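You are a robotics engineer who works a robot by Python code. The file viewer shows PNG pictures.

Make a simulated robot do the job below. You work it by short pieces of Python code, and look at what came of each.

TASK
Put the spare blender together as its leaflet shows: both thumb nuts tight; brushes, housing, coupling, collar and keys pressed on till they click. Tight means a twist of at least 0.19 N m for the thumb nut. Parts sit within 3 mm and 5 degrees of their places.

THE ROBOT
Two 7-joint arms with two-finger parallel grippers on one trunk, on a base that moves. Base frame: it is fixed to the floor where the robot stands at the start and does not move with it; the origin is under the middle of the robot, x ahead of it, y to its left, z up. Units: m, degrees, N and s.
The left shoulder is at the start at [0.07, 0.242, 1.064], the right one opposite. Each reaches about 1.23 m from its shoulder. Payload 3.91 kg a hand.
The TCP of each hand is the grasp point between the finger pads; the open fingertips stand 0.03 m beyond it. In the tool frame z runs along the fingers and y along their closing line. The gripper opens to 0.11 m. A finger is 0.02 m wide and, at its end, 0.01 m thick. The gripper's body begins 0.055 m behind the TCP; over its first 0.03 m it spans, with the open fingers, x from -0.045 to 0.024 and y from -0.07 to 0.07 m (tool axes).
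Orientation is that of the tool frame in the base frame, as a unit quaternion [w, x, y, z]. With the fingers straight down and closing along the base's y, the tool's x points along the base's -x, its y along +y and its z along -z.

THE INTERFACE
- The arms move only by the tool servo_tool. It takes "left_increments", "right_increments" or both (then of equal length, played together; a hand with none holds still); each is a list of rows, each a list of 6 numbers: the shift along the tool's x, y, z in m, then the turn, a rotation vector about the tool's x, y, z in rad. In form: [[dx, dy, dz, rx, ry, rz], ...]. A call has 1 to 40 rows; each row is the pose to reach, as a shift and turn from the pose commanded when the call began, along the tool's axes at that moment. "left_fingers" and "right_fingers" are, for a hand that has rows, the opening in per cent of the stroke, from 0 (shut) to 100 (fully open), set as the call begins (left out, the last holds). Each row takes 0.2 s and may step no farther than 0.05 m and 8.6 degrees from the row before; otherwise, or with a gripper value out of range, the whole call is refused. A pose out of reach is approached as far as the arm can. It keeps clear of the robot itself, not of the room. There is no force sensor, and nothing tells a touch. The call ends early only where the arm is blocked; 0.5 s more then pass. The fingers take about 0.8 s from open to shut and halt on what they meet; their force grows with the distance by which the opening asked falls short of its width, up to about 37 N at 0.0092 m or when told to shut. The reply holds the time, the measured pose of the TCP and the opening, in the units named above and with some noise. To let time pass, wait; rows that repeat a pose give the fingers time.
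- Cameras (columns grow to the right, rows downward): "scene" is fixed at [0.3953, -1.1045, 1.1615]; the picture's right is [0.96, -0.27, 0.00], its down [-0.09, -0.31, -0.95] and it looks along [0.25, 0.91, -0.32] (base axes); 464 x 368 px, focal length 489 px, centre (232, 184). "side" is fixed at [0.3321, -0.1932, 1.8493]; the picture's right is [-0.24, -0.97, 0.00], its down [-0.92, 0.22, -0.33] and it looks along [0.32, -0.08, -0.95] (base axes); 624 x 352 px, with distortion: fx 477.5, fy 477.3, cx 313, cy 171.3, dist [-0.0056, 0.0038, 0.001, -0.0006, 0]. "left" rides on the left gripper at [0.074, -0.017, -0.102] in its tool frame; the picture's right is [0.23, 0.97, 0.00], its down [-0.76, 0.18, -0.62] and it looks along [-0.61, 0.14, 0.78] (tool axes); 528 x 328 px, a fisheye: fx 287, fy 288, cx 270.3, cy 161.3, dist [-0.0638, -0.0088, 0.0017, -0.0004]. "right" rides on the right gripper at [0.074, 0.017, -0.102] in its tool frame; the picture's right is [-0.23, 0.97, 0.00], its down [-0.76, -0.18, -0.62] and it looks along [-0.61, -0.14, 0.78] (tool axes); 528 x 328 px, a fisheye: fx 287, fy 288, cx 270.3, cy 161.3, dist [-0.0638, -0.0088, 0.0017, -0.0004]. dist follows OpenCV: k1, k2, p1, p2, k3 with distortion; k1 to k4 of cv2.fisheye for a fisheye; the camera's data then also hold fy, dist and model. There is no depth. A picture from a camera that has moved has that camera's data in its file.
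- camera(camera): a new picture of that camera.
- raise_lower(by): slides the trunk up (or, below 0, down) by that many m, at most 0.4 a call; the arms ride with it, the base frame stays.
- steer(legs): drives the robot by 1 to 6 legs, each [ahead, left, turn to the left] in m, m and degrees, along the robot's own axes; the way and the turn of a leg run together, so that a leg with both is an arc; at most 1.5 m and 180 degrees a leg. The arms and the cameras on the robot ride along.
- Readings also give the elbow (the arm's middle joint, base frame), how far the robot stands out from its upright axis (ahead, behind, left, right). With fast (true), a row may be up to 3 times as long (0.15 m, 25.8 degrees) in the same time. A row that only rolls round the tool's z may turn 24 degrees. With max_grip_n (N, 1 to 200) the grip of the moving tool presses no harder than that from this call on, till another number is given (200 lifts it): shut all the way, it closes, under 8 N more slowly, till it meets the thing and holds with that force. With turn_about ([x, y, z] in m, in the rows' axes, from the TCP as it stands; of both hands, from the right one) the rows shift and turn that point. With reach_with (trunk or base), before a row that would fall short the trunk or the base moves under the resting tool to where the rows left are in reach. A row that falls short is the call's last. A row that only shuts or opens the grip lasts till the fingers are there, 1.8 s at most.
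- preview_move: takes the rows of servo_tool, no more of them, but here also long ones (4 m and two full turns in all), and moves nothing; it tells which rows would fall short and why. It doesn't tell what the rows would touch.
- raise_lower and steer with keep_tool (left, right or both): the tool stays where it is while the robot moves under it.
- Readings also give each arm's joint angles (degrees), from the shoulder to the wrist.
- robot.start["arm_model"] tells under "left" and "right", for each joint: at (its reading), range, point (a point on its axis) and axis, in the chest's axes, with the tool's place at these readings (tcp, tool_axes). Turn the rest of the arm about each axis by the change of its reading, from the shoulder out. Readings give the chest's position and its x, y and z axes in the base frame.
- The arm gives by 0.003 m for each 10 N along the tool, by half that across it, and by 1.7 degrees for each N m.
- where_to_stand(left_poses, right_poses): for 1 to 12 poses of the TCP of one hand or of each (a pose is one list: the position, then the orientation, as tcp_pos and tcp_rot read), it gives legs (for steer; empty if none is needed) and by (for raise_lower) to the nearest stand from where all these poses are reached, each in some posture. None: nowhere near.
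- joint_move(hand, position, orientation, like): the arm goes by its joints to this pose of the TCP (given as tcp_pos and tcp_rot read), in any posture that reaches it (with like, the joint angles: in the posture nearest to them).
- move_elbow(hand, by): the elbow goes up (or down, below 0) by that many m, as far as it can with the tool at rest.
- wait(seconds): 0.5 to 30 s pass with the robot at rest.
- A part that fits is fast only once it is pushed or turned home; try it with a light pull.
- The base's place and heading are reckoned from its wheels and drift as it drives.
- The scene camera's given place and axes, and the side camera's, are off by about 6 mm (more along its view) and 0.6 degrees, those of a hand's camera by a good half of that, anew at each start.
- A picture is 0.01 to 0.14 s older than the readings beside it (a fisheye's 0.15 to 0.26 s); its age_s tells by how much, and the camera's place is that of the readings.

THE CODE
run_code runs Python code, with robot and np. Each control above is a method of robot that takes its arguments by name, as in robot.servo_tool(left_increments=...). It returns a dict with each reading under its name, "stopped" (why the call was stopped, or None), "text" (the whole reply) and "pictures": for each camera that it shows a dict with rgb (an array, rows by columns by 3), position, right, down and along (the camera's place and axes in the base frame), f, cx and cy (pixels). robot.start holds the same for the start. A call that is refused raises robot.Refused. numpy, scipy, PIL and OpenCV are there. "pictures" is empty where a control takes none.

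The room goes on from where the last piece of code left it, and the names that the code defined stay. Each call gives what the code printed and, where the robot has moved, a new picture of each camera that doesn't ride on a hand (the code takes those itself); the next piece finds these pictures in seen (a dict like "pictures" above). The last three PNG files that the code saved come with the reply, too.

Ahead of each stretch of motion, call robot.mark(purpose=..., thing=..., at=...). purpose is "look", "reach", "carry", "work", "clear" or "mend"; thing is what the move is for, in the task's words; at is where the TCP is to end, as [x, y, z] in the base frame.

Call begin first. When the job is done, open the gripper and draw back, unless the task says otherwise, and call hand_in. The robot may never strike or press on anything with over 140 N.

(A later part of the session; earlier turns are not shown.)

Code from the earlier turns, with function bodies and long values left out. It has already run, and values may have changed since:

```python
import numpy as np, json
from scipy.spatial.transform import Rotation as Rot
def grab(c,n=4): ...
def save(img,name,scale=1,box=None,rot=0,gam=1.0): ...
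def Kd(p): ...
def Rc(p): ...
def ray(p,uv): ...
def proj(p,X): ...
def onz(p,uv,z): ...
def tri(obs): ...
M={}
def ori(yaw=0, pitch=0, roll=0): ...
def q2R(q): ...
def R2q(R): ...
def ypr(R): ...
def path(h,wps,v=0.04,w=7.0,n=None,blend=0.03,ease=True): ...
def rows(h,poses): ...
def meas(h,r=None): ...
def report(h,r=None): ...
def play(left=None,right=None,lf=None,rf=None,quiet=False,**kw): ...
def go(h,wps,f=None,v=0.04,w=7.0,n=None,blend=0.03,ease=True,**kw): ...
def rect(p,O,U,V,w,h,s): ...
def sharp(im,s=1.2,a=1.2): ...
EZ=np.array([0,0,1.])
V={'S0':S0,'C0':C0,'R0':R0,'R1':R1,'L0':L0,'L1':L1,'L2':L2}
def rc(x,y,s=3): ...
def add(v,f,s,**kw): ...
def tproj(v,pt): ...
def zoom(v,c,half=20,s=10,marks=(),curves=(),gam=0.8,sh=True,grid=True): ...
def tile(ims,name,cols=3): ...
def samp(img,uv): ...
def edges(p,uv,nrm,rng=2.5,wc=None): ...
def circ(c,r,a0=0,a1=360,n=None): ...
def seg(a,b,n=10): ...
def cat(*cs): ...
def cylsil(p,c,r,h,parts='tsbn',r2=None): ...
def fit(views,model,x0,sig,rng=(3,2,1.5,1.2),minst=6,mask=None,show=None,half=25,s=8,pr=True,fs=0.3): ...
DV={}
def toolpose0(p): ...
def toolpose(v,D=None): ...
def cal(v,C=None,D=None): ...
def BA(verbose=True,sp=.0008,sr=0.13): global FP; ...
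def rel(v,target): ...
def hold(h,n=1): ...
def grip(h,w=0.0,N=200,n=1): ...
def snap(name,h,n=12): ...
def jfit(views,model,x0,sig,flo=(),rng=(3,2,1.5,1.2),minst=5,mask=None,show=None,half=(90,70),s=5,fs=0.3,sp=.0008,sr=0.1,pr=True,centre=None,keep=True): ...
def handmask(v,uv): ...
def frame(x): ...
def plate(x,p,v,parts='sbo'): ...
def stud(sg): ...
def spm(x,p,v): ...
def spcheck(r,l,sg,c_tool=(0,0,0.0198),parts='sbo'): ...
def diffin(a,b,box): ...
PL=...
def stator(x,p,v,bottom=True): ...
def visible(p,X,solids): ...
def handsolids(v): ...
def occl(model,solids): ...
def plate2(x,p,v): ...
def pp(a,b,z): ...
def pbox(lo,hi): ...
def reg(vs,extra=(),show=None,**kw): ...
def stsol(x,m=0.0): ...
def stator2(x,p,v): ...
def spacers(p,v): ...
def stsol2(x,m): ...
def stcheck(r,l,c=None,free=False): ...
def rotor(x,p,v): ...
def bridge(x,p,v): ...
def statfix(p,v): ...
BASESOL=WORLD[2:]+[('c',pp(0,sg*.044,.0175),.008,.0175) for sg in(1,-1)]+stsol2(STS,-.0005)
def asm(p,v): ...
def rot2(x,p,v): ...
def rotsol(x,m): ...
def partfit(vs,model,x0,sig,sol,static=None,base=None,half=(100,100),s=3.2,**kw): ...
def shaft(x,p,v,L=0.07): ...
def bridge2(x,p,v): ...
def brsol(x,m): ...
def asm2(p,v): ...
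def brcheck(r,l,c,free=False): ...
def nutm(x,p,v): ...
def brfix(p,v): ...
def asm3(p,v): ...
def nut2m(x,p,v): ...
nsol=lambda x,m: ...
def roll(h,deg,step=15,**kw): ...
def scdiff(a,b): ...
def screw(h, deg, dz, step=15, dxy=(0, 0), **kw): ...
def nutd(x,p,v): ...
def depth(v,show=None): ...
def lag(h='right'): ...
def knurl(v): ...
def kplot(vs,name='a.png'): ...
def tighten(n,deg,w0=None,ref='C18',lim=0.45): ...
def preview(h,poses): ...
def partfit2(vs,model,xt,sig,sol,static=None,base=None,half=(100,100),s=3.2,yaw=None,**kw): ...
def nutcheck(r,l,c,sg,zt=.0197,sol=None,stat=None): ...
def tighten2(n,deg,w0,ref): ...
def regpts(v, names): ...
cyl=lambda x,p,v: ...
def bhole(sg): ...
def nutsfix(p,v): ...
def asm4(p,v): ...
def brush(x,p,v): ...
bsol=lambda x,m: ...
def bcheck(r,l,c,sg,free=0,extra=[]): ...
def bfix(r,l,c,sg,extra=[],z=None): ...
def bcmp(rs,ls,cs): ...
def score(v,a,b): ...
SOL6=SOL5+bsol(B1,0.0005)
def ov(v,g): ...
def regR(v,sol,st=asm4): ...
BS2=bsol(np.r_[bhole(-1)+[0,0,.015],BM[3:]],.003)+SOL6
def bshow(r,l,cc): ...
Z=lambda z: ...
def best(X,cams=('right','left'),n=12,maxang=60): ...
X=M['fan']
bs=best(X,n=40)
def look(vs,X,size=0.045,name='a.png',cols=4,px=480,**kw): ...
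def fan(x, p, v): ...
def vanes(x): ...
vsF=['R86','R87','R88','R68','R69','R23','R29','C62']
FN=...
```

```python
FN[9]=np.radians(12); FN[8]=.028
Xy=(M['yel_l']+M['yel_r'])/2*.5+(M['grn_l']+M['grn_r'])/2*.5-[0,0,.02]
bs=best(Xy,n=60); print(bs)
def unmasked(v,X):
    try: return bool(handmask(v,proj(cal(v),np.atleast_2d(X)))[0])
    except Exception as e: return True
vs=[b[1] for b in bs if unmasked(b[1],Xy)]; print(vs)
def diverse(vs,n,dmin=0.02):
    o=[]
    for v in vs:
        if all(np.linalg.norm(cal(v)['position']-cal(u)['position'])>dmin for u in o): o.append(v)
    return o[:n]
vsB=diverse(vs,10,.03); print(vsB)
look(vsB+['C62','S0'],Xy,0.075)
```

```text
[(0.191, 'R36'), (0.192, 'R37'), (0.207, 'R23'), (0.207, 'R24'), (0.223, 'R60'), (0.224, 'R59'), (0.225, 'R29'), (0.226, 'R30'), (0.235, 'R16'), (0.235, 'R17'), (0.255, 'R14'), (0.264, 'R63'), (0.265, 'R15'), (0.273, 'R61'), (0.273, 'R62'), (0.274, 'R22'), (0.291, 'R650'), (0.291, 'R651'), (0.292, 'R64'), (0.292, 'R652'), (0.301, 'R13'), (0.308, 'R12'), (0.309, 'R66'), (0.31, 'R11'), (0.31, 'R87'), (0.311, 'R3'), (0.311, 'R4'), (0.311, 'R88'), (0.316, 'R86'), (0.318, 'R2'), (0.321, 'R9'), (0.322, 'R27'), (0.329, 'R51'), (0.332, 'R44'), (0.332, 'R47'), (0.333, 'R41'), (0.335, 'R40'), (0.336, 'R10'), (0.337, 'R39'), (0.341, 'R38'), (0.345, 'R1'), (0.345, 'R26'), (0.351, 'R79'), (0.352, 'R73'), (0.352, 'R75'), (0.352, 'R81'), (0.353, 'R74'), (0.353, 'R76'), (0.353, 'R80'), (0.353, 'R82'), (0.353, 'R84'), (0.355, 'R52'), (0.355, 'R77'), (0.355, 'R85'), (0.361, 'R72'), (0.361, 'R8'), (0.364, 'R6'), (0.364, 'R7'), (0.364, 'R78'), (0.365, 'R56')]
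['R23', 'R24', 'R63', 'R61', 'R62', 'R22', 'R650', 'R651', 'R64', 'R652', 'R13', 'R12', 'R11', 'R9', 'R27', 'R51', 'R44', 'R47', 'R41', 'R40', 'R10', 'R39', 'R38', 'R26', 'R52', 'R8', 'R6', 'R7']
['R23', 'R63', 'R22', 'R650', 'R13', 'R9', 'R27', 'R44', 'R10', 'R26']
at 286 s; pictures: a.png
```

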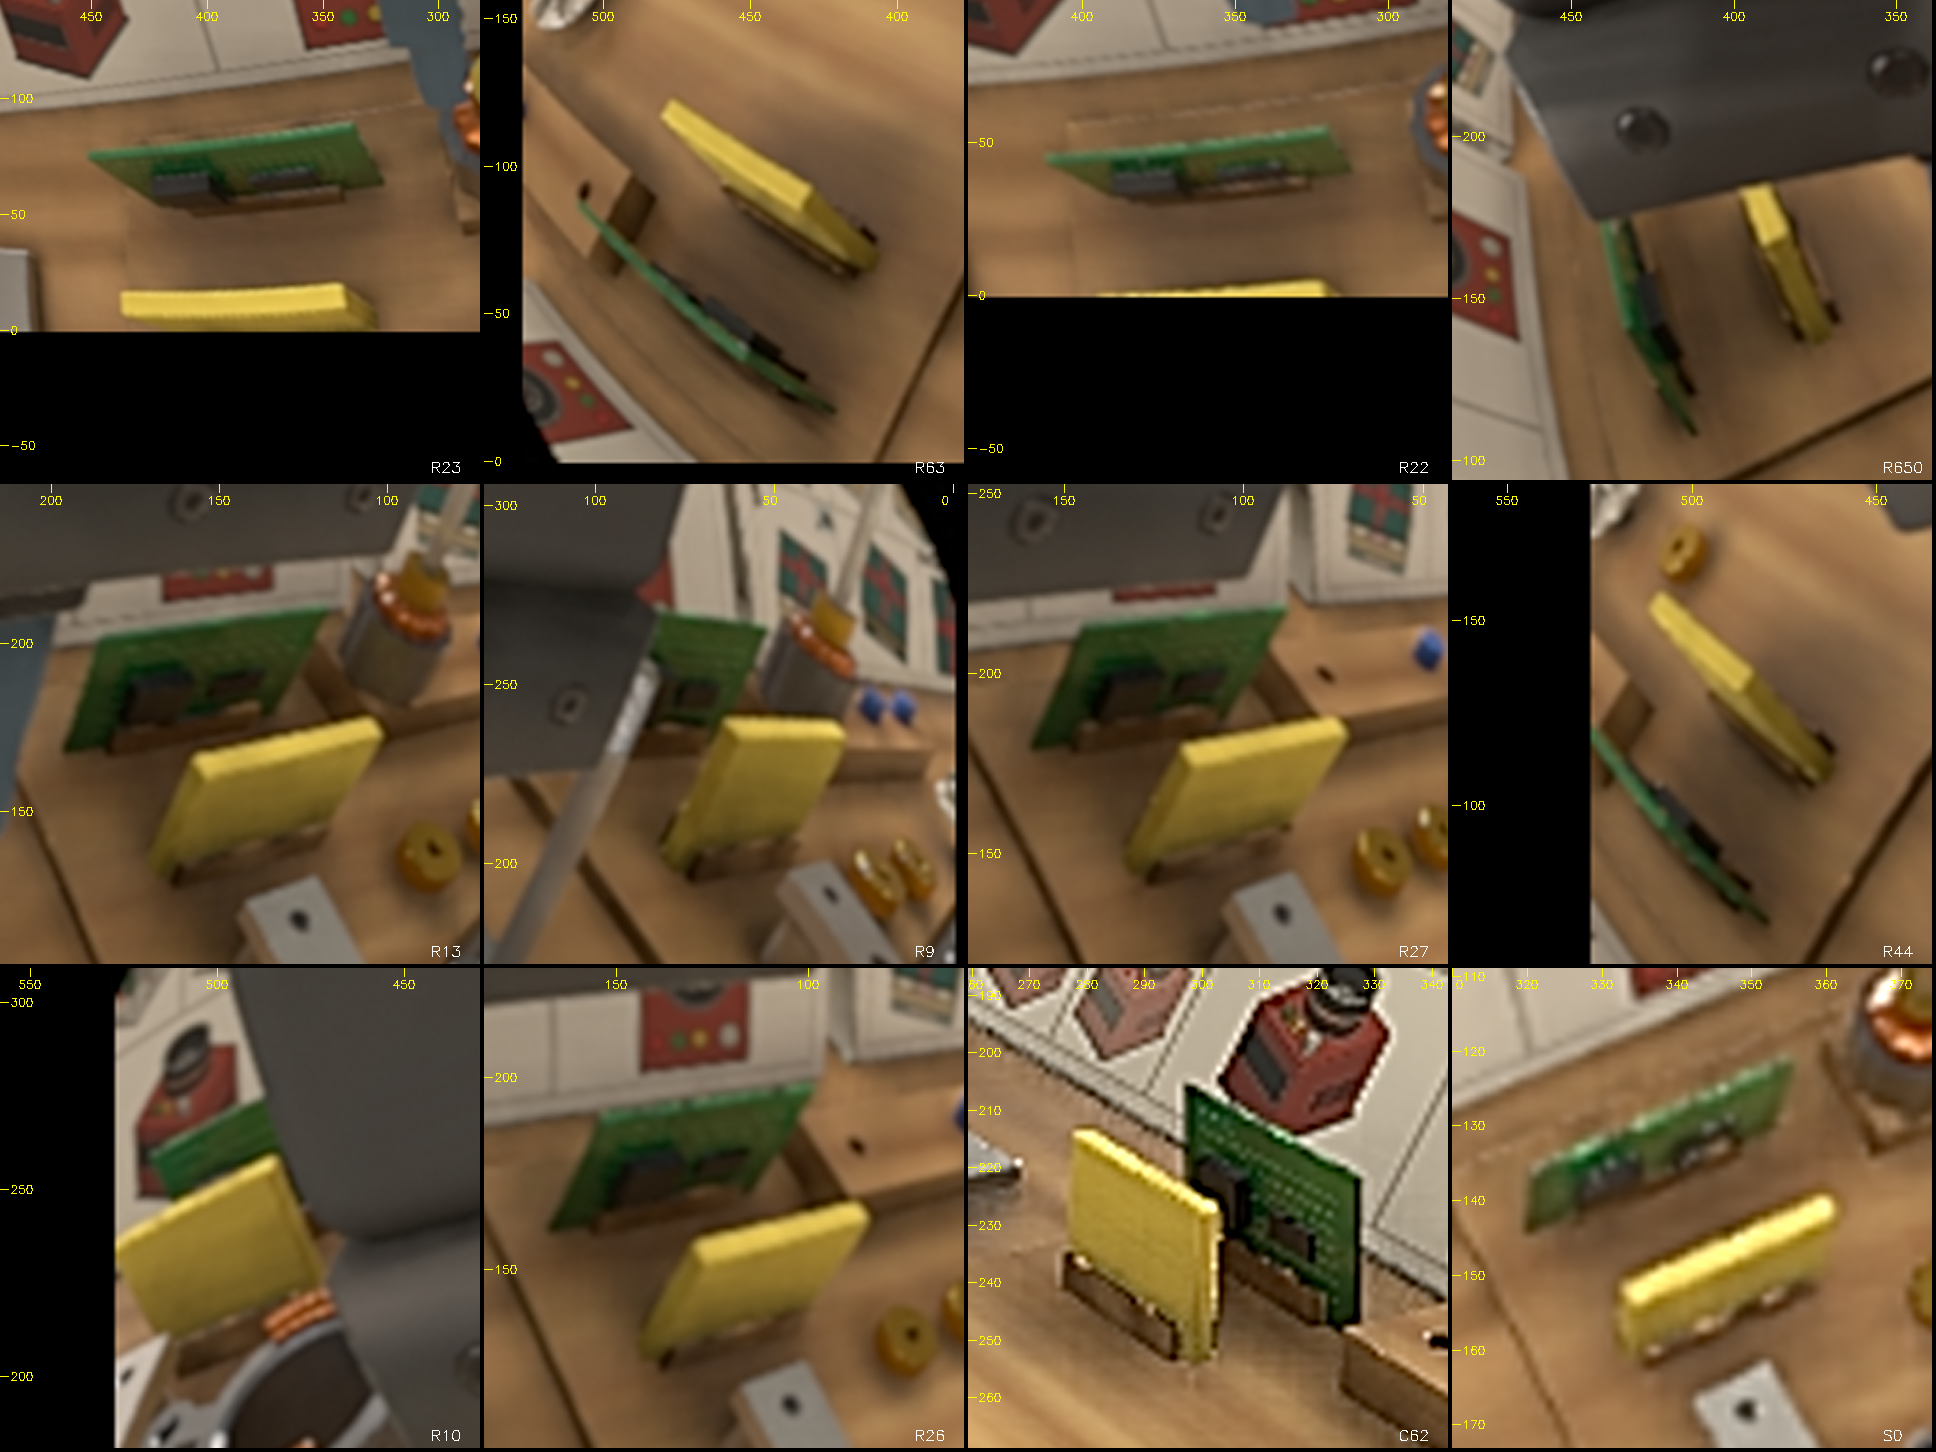

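```python
def boxframe(x):
    # x: top centre(3), yaw, thickness (X'), width (Y'), height, lean about Y', lean about X'
    R=Rot.from_euler('z',x[3]).as_matrix()
    if len(x)>7: R=R@Rot.from_rotvec([x[8],x[7],0]).as_matrix()
    return np.array(x[:3]),R
def boxedges(o,R,lo,hi,p,inner=True,dens=.004,bottom=True):
    cl=R.T@(p['position']-o); cs=[]; lo=np.array(lo);hi=np.array(hi)
    for ax in range(3):
        b,c=[k for k in range(3) if k!=ax]
        for sb in(0,1):
            for sc in(0,1):
                vb=cl[b]>hi[b] if sb else cl[b]<lo[b]; vc=cl[c]>hi[c] if sc else cl[c]<lo[c]
                if not(vb or vc): continue
                if vb and vc and not inner: continue
                A=lo.copy();B=lo.copy(); L=hi[ax]-lo[ax]; A[ax]+=min(.0015,.25*L); B[ax]=hi[ax]-min(.0015,.25*L)
                A[b]=B[b]=(hi if sb else lo)[b]; A[c]=B[c]=(hi if sc else lo)[c]
                if not bottom and ax!=2 and A[2]==lo[2]: continue
                cs.append(seg(o+R@A,o+R@B,max(2,int(L/dens))))
    return cat(*cs)
def mkbox(inner=False,bottom=True):
    def m(x,p,v):
        o,R=boxframe(x); return boxedges(o,R,[-x[4]/2,-x[5]/2,-x[6]],[x[4]/2,x[5]/2,0],p,inner,bottom=bottom)
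    return m
YB=np.r_[(M['yel_l']+M['yel_r'])/2,np.radians(12.5),.007,.068,.048,0,0]
GB=np.r_[(M['grn_l']+M['grn_r'])/2,np.radians(12),.002,.087,.053,0,0]
vy=['R63','R650','R13','R9','R27','R26','R10','R23','C62']; mb=mkbox(False,False)
YB=jfit(vy,mb,YB,[.002,.002,.002,.03,.002,.003,0,.02,0],flo=[v for v in vy if v[0]=='R' and v not in DV],mask=handmask,rng=(3,2,1.5,1.2),minst=5)
vg=['R63','R22','R13','R27','R26','R23','R44','C62']
GB=jfit(vg,mb,GB,[.002,.002,.002,.03,.001,.003,0,.02,0],flo=[v for v in vg if v[0]=='R' and v not in DV],mask=handmask,rng=(3,2,1.5,1.2),minst=5)
look(['R63','R13','R9','R27','R23','R10','R650','C62'],Xy,0.07,curves=lambda p:[proj(p,mkbox(True)(YB,p,0)[0]),proj(p,mkbox(True)(GB,p,0)[0])])
Xg=pp(.05,0,.015); vs=[b[1] for b in best(Xg,n=200) if unmasked(b[1],Xg)]; vsG=diverse(vs,11,.03); print(vsG)
look(vsG+['C0'],Xg,0.055,name='b.png')
```

```text
fit [0.70862, -0.3695, 0.83765, 0.20307, 0.00687, 0.06934, 0.048, 0.00438, 0.0] sd [0.07, 0.12, 0.13, 2.01, 0.14, 0.29, 4.4] [('R63', 42, 0.27), ('R650', 25, 0.27), ('R13', 40, 0.3), ('R9', 38, 0.11), ('R27', 42, 0.18), ('R26', 42, 0.22), ('R10', 26, 0.71), ('R23', 31, 0.1), ('C62', 42, 0.32)]
   R650 tcp [ 0.6331 -0.2321  0.9078] [-98.38   0.45  -0.03] sd [0.33 0.78 0.8 ] -cam [ 0.5  0.2 -0.2] -read [ 0.6 -0.   0.1] -cmd [ 1.2 -2.6 -2.7]
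Traceback (most recent call last):
  File "code129", line 29, in <module>
    GB=jfit(vg,mb,GB,[.002,.002,.002,.03,.001,.003,0,.02,0],flo=[v for v in vg if v[0]=='R' and v not in DV],mask=handmask,rng=(3,2,1.5,1.2),minst=5)
  File "code19", line 27, in jfit
    so=least_squares(res,z0,x_scale=xs,max_nfev=25); x[fr]=so.x[:nf]
  File "code19", line 22, in res
    p=cal(v,None,DD); p['_D']=DD; e,nr,ok,w=dat[v]; uv=proj(p,model(y,p,v)[0]); o.append((((uv-e)*nr).sum(1)*w)[ok]/fs)
                                                                                            ~~^~
ValueError: operands could not be broadcast together with shapes (50,2) (49,2)
at 286 s; pictures: none, as the robot has not moved
```

```python
def boxsamp(o,R,lo,hi,p,inner=True,dens=.004,bottom=True):
    """fractional coordinates and axis of the visible edge samples"""
    cl=R.T@(p['position']-o); F=[];AX=[]; lo=np.array(lo);hi=np.array(hi)
    for ax in range(3):
        b,c=[k for k in range(3) if k!=ax]
        for sb in(0,1):
            for sc in(0,1):
                vb=cl[b]>hi[b] if sb else cl[b]<lo[b]; vc=cl[c]>hi[c] if sc else cl[c]<lo[c]
                if not(vb or vc) or (vb and vc and not inner): continue
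                f=np.zeros(3); f[b]=sb; f[c]=sc
                if not bottom and ax!=2 and f[2]==0: continue
                L=hi[ax]-lo[ax]; m=min(.0015/L,.3)
                for t in np.linspace(m,1-m,max(2,int(L/dens))): g=f.copy(); g[ax]=t; F.append(g); AX.append(ax)
    return np.array(F),np.array(AX)
def boxes_model(fn,inner=False,bottom=True,dens=.004):
    """fn(x)-> list of (o,R,lo,hi)"""
    cache={}
    def m(x,p,v):
        bs=fn(x)
        if v not in cache or not v: cache[v]=[boxsamp(*b,p,inner,dens,bottom) for b in bs]
        P=[];T=[]
        for (o,R,lo,hi),(F,AX) in zip(bs,cache[v]):
            lo=np.array(lo);hi=np.array(hi); P.append(o+(lo+F*(hi-lo))@R.T); T.append(R.T[AX])
        return np.vstack(P),np.vstack(T)
    return m
def board(x):
    o,R=boxframe(x); return [(o,R,[-x[4]/2,-x[5]/2,-x[6]],[x[4]/2,x[5]/2,0])]
GB=jfit(vg,boxes_model(board,False,False),GB,[.002,.002,.002,.03,.001,.003,0,.02,0],flo=[v for v in vg if v[0]=='R' and v not in DV],mask=handmask,rng=(3,2,1.5,1.2),minst=5)
look(['R63','R13','R9','R27','R23','R10','R650','C62'],Xy,0.07,curves=lambda p:[proj(p,boxes_model(board,True)(YB,p,0)[0]),proj(p,boxes_model(board,True)(GB,p,0)[0])])
Xg=pp(.05,0,.015); vs=[b[1] for b in best(Xg,n=200) if unmasked(b[1],Xg)]; vsG=diverse(vs,11,.03); print(vsG)
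look(vsG+['C0'],Xg,0.055,name='b.png')
```

```text
fit [0.75406, -0.35993, 0.84069, 0.20143, 0.00206, 0.08893, 0.053, -0.05021, 0.0] sd [0.13, 0.09, 0.18, 1.8, 0.23, 0.26, 4.88] [('R63', 12, 0.28), ('R22', 36, 0.4), ('R13', 48, 0.17), ('R27', 48, 0.16), ('R26', 43, 0.18), ('R23', 41, 0.23), ('R44', 27, 0.35), ('C62', 45, 0.19)]
['R14', 'R35', 'R42', 'R44', 'R79', 'R48', 'R51', 'R95', 'R49', 'R12', 'R18']
at 286 s; pictures: a.png, b.png
```

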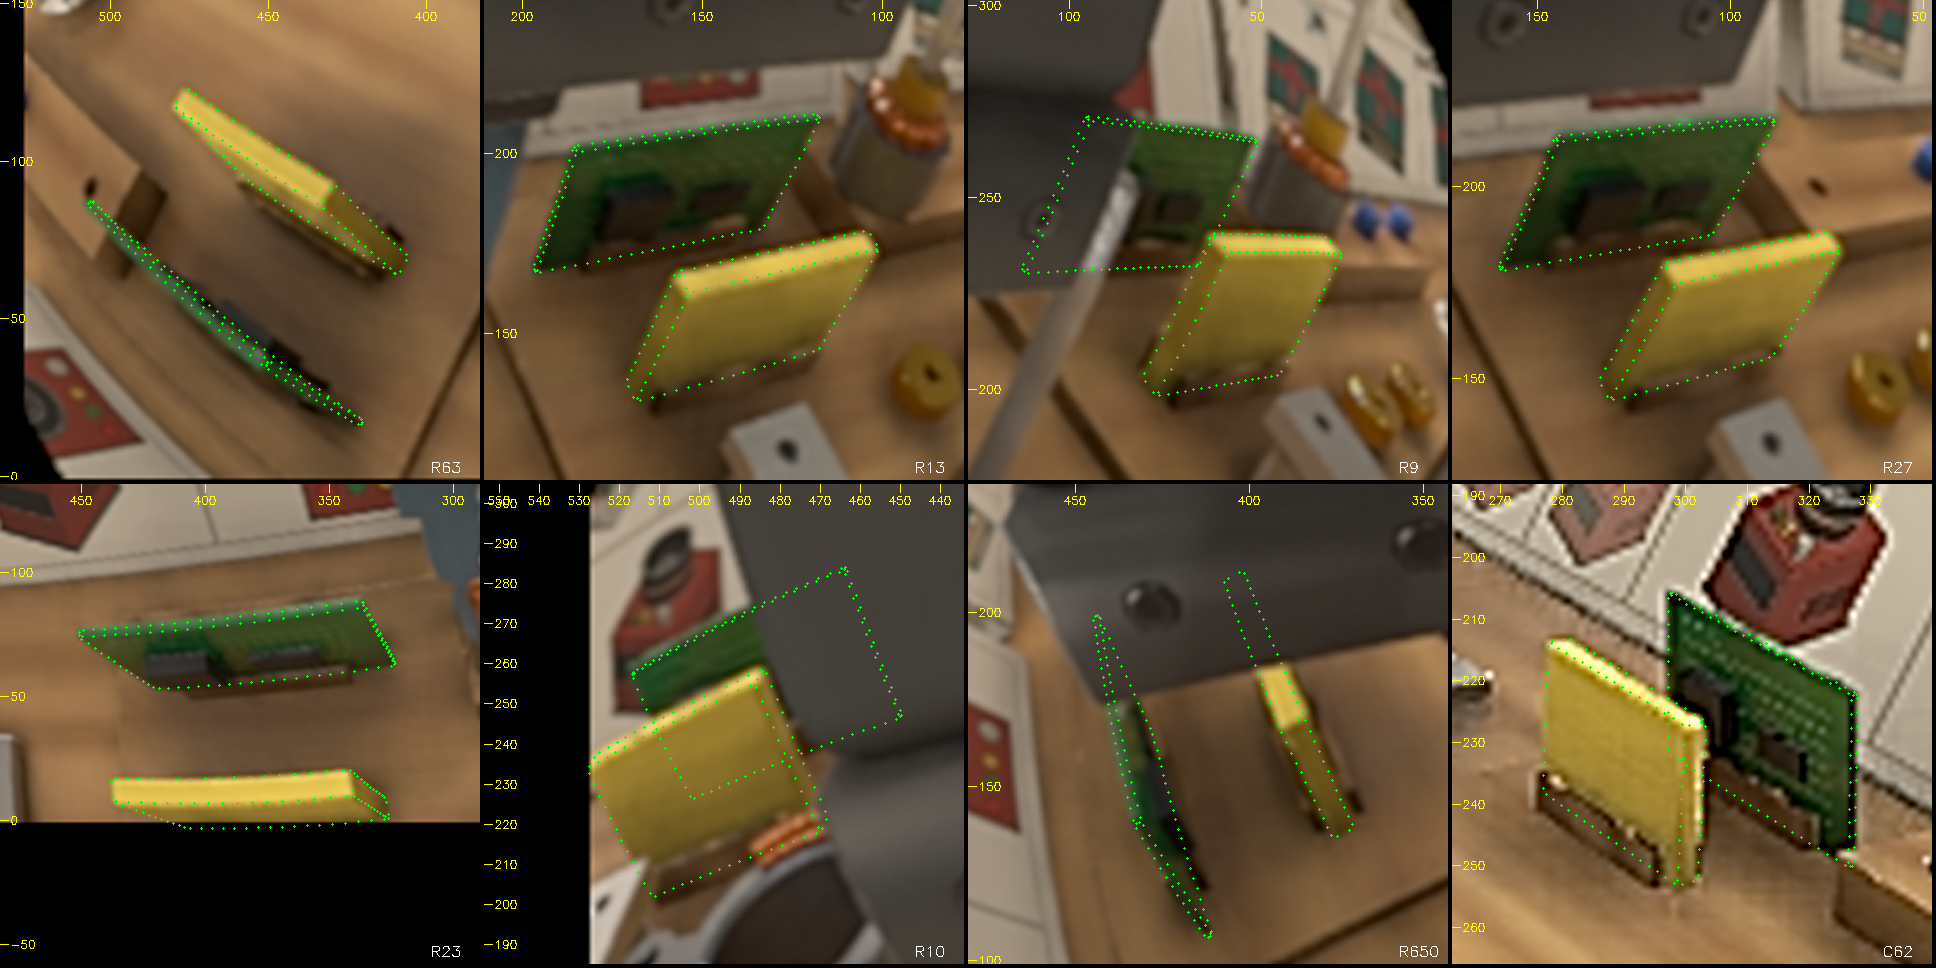

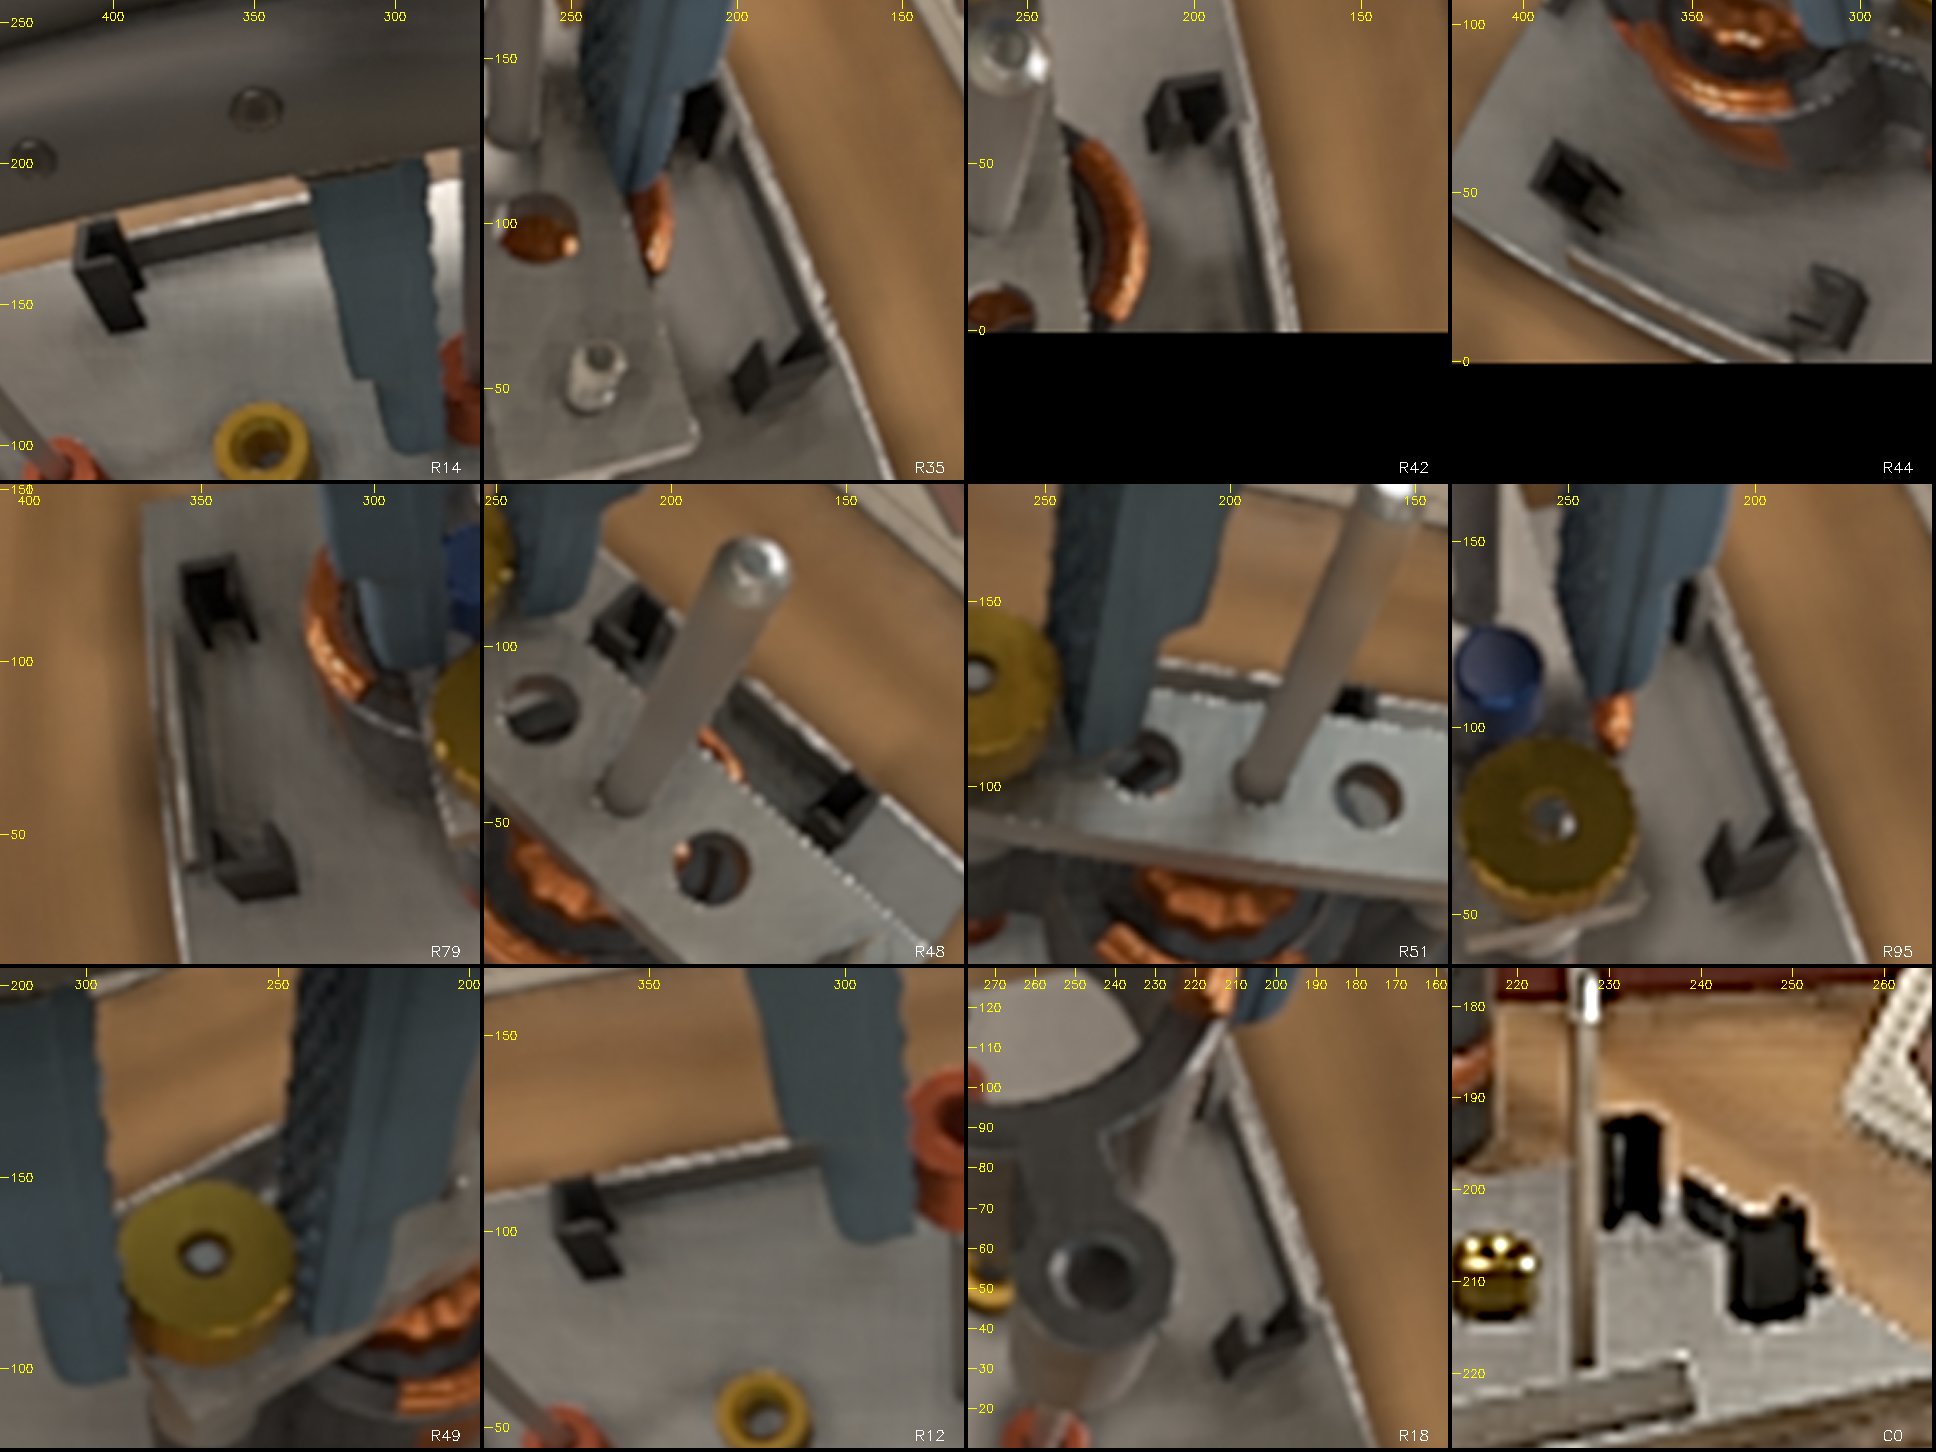

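```python
print(BASESOL)
Xg=pp(-.08,0,.015); vs=[b[1] for b in best(Xg,n=300) if unmasked(b[1],Xg)]; vsW=diverse(vs,11,.025); print(vsW)
look(vsW+['C62'],Xg,0.065,name='b.png')
```

```text
[('c', array([ 0.6085, -0.0276,  0.838 ]), 0.052, 0.06), ('b', array([ 0.6231, -0.1892,  0.7911]), array([[ 0.9759, -0.2183,  0.    ],
       [ 0.2183,  0.9759,  0.    ],
       [ 0.    ,  0.    ,  1.    ]]), (-0.055, 0.06899999999999999, 0), (0.015, 0.075, 0.012)), ('b', array([ 0.6231, -0.1892,  0.7911]), array([[ 0.9759, -0.2183,  0.    ],
       [ 0.2183,  0.9759,  0.    ],
       [ 0.    ,  0.    ,  1.    ]]), (-0.055, -0.075, 0), (0.015, -0.06899999999999999, 0.012)), ('b', array([ 0.6231, -0.1892,  0.7911]), array([[ 0.9759, -0.2183,  0.    ],
       [ 0.2183,  0.9759,  0.    ],
       [ 0.    ,  0.    ,  1.    ]]), (-0.111, -0.03, 0), (-0.104, 0.03, 0.012)), ('b', array([ 0.6231, -0.1892,  0.7911]), array([[ 0.9759, -0.2183,  0.    ],
       [ 0.2183,  0.9759,  0.    ],
       [ 0.    ,  0.    ,  1.    ]]), (0.066, -0.03, 0), (0.072, 0.03, 0.012)), ('b', array([ 0.6231, -0.1892,  0.7911]), array([[ 0.9759, -0.2183,  0.    ],
       [ 0.2183,  0.9759,  0.    ],
       [ 0.    ,  0.    ,  1.    ]]), (0.042, 0.026000000000000002, 0), (0.058, 0.04, 0.028)), ('b', array([ 0.6231, -0.1892,  0.7911]), array([[ 0.9759, -0.2183,  0.    ],
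       [ 0.2183,  0.9759,  0.    ],
       [ 0.    ,  0.    ,  1.    ]]), (0.042, -0.04, 0), (0.058, -0.026000000000000002, 0.028)), ('b', array([ 0.6231, -0.1892,  0.7911]), array([[ 0.9759, -0.2183,  0.    ],
       [ 0.2183,  0.9759,  0.    ],
       [ 0.    ,  0.    ,  1.    ]]), (-0.087, 0.036, 0), (-0.074, 0.049999999999999996, 0.03)), ('b', array([ 0.6231, -0.1892,  0.7911]), array([[ 0.9759, -0.2183,  0.    ],
       [ 0.2183,  0.9759,  0.    ],
       [ 0.    ,  0.    ,  1.    ]]), (-0.087, -0.049999999999999996, 0), (-0.074, -0.036, 0.03)), ('c', array([ 0.6135, -0.1462,  0.8086]), 0.008, 0.0175), ('c', array([ 0.6327, -0.2321,  0.8086]), 0.008, 0.0175), ('c', array([ 0.6135, -0.1462,  0.8428]), np.float64(0.008960125164729013), np.float64(0.03312031587010411)), ('c', array([ 0.6327, -0.2322,  0.8428]), np.float64(0.008960125164729013), np.float64(0.03312031587010411)), ('b', array([ 0.6231, -0.1892,  0.8433]), array([[ 0.9759, -0.2183,  0.    ],
       [ 0.2183,  0.9759,  0.    ],
       [ 0.    ,  0.    ,  1.    ]]), (-0.005, -0.04, np.float64(-0.03412031587010411)), (0.005, -0.025, 0)), ('b', array([ 0.6231, -0.1892,  0.8433]), array([[ 0.9759, -0.2183,  0.    ],
       [ 0.2183,  0.9759,  0.    ],
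       [ 0.    ,  0.    ,  1.    ]]), (-0.005, 0.025, np.float64(-0.03412031587010411)), (0.005, 0.04, 0)), ('c', array([ 0.6484, -0.1892,  0.8428]), 0.0031, np.float64(0.03312031587010411)), ('c', array([ 0.6481, -0.1857,  0.8428]), 0.0031, np.float64(0.03312031587010411)), ('c', array([ 0.6474, -0.1822,  0.8428]), 0.0031, np.float64(0.03312031587010411)), ('c', array([ 0.6462, -0.1789,  0.8428]), 0.0031, np.float64(0.03312031587010411)), ('c', array([ 0.6445, -0.1758,  0.8428]), 0.0031, np.float64(0.03312031587010411)), ('c', array([ 0.6425, -0.1729,  0.8428]), 0.0031, np.float64(0.03312031587010411)), ('c', array([ 0.64  , -0.1704,  0.8428]), 0.0031, np.float64(0.03312031587010411)), ('c', array([ 0.6372, -0.1682,  0.8428]), 0.0031, np.float64(0.03312031587010411)), ('c', array([ 0.6342, -0.1664,  0.8428]), 0.0031, np.float64(0.03312031587010411)), ('c', array([ 0.6309, -0.1651,  0.8428]), 0.0031, np.float64(0.03312031587010411)), ('c', array([ 0.6275, -0.1643,  0.8428]), 0.0031, np.float64(0.03312031587010411)), ('c', array([ 0.624 , -0.1639,  0.8428]), 0.0031, np.float64(0.03312031587010411)), ('c', array([ 0.6204, -0.164 ,  0.8428]), 0.0031, np.float64(0.03312031587010411)), ('c', array([ 0.617 , -0.1646,  0.8428]), 0.0031, np.float64(0.03312031587010411)), ('c', array([ 0.6136, -0.1657,  0.8428]), 0.0031, np.float64(0.03312031587010411)), ('c', array([ 0.6104, -0.1673,  0.8428]), 0.0031, np.float64(0.03312031587010411)), ('c', array([ 0.6075, -0.1692,  0.8428]), 0.0031, np.float64(0.03312031587010411)), ('c', array([ 0.6049, -0.1716,  0.8428]), 0.0031, np.float64(0.03312031587010411)), ('c', array([ 0.6026, -0.1743,  0.8428]), 0.0031, np.float64(0.03312031587010411)), ('c', array([ 0.6007, -0.1773,  0.8428]), 0.0031, np.float64(0.03312031587010411)), ('c', array([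 0.5993, -0.1805,  0.8428]), 0.0031, np.float64(0.03312031587010411)), ('c', array([ 0.5983, -0.1839,  0.8428]), 0.0031, np.float64(0.03312031587010411)), ('c', array([ 0.5978, -0.1874,  0.8428]), 0.0031, np.float64(0.03312031587010411)), ('c', array([ 0.5978, -0.1909,  0.8428]), 0.0031, np.float64(0.03312031587010411)), ('c', array([ 0.5983, -0.1944,  0.8428]), 0.0031, np.float64(0.03312031587010411)), ('c', array([ 0.5993, -0.1978,  0.8428]), 0.0031, np.float64(0.03312031587010411)), ('c', array([ 0.6007, -0.2011,  0.8428]), 0.0031, np.float64(0.03312031587010411)), ('c', array([ 0.6026, -0.204 ,  0.8428]), 0.0031, np.float64(0.03312031587010411)), ('c', array([ 0.6049, -0.2068,  0.8428]), 0.0031, np.float64(0.03312031587010411)), ('c', array([ 0.6075, -0.2091,  0.8428]), 0.0031, np.float64(0.03312031587010411)), ('c', array([ 0.6104, -0.2111,  0.8428]), 0.0031, np.float64(0.03312031587010411)), ('c', array([ 0.6136, -0.2126,  0.8428]), 0.0031, np.float64(0.03312031587010411)), ('c', array([ 0.617 , -0.2137,  0.8428]), 0.0031, np.float64(0.03312031587010411)), ('c', array([ 0.6204, -0.2143,  0.8428]), 0.0031, np.float64(0.03312031587010411)), ('c', array([ 0.624 , -0.2145,  0.8428]), 0.0031, np.float64(0.03312031587010411)), ('c', array([ 0.6275, -0.2141,  0.8428]), 0.0031, np.float64(0.03312031587010411)), ('c', array([ 0.6309, -0.2132,  0.8428]), 0.0031, np.float64(0.03312031587010411)), ('c', array([ 0.6342, -0.2119,  0.8428]), 0.0031, np.float64(0.03312031587010411)), ('c', array([ 0.6372, -0.2102,  0.8428]), 0.0031, np.float64(0.03312031587010411)), ('c', array([ 0.64  , -0.208 ,  0.8428]), 0.0031, np.float64(0.03312031587010411)), ('c', array([ 0.6425, -0.2054,  0.8428]), 0.0031, np.float64(0.03312031587010411)), ('c', array([ 0.6445, -0.2026,  0.8428]), 0.0031,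 np.float64(0.03312031587010411)), ('c', array([ 0.6462, -0.1995,  0.8428]), 0.0031, np.float64(0.03312031587010411)), ('c', array([ 0.6474, -0.1962,  0.8428]), 0.0031, np.float64(0.03312031587010411)), ('c', array([ 0.6481, -0.1927,  0.8428]), 0.0031, np.float64(0.03312031587010411))]
['R21', 'R35', 'R55', 'R100', 'R54', 'R650', 'R79', 'R34', 'R53', 'R57', 'R63']
at 286 s; pictures: b.png
```

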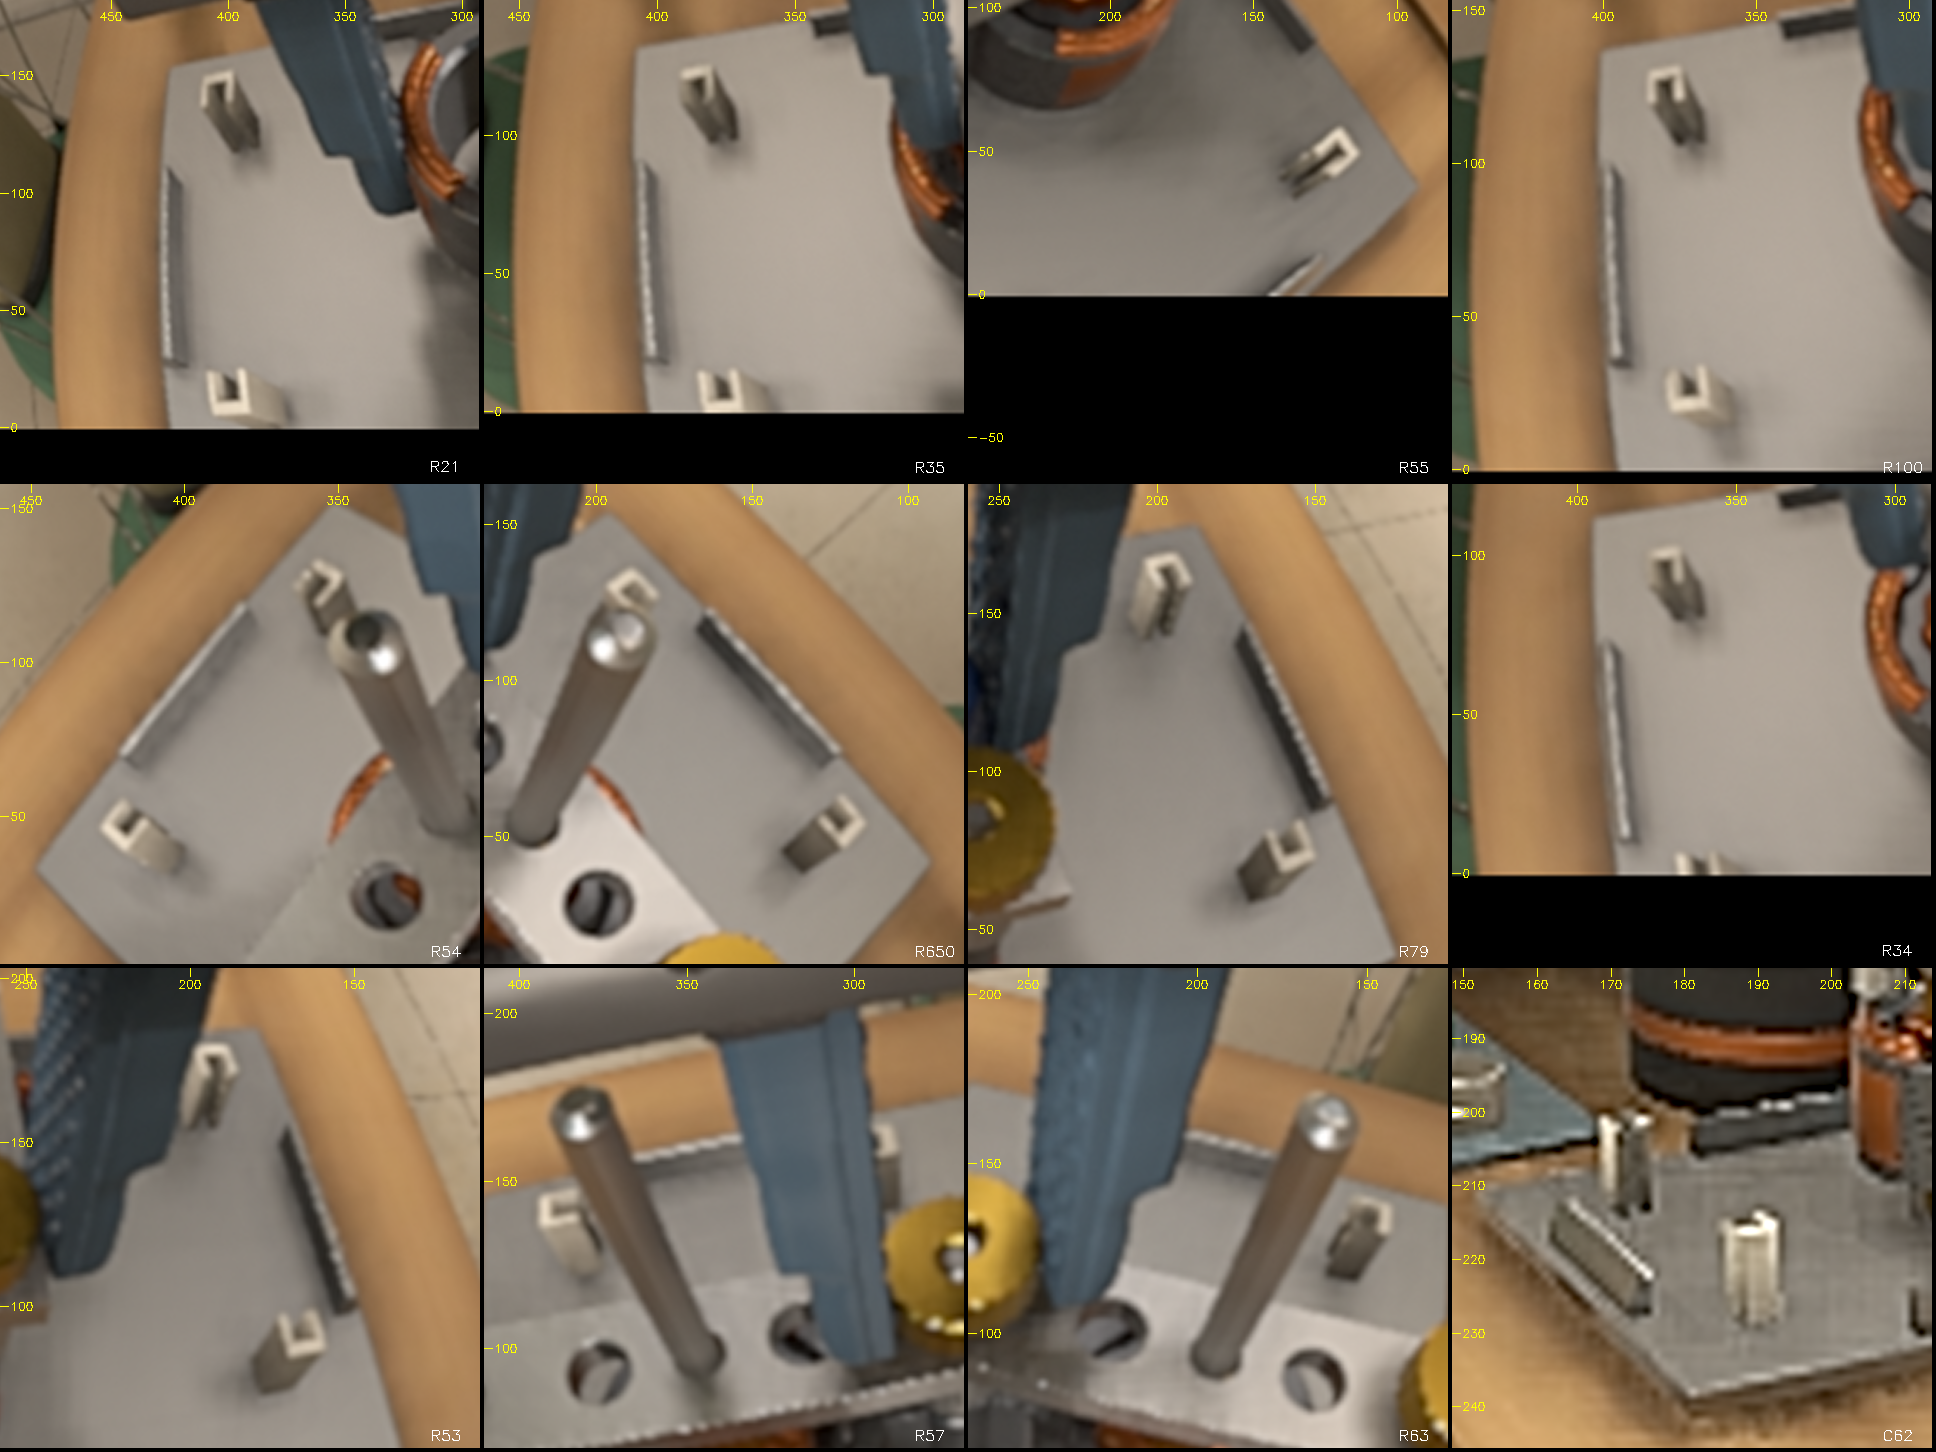

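```python
def upoly(x,sg):
    # x: a,b,inner half span,slot width,wall,flange reach,height,dyaw
    a,b,S,w,t,f,h,dy=x
    q=[(-w/2,S),(w/2,S),(w/2,S-f),(w/2+t,S-f),(w/2+t,S+t),(-w/2-t,S+t),(-w/2-t,S-f),(-w/2,S-f)]
    return [(a+u-dy*sg*v,b+sg*v) for u,v in q]
def guides(x,p,v):
    cs=[]
    for sg in(1,-1):
        q=upoly(x,sg); n=len(q)
        for i in range(n):
            k=2 if i in(2,6) else 4
            for z in(x[6],0):
                A,B=pp(*q[i],z),pp(*q[(i+1)%n],z); cs.append(seg(A+.25*(B-A),A+.75*(B-A),k if z else 2))
            if i in(3,4,5,6): cs.append(seg(pp(*q[i],.1*x[6]),pp(*q[i],.9*x[6]),6))
    return cat(*cs)
def gsol(x,m):
    a,b,S,w,t,f,h,dy=x; o,ex,ey=frame(PL); R=np.c_[ex,ey,EZ]; s=[]
    for sg in(1,-1):
        for u0,u1,v0,v1 in((-w/2-t,w/2+t,S,S+t),(-w/2-t,-w/2,S-f,S+t),(w/2,w/2+t,S-f,S+t)):
            y=sorted([b+sg*v0,b+sg*v1]); s.append(('b',o,R,(a+u0-m,y[0]-m,0),(a+u1+m,y[1]+m,h+m)))
    return s
NOG=[s for i,s in enumerate(SOL6) if not(5<=i<=8)]
GK=np.array([.0505,0,.0352,.008,.002,.006,.026,0]); GW=np.array([-.0805,0,.045,.0035,.002,.006,.028,0])
look(['R14','R35','R42','R44','R79','R95','R12','C0'],pp(.05,0,.015),.055,curves=lambda p:[proj(p,guides(GK,p,0)[0])])
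look(['R21','R35','R55','R100','R54','R650','R79','C62'],pp(-.08,0,.015),.06,name='b.png',curves=lambda p:[proj(p,guides(GW,p,0)[0])])
```

```text
at 286 s; pictures: a.png, b.png
```

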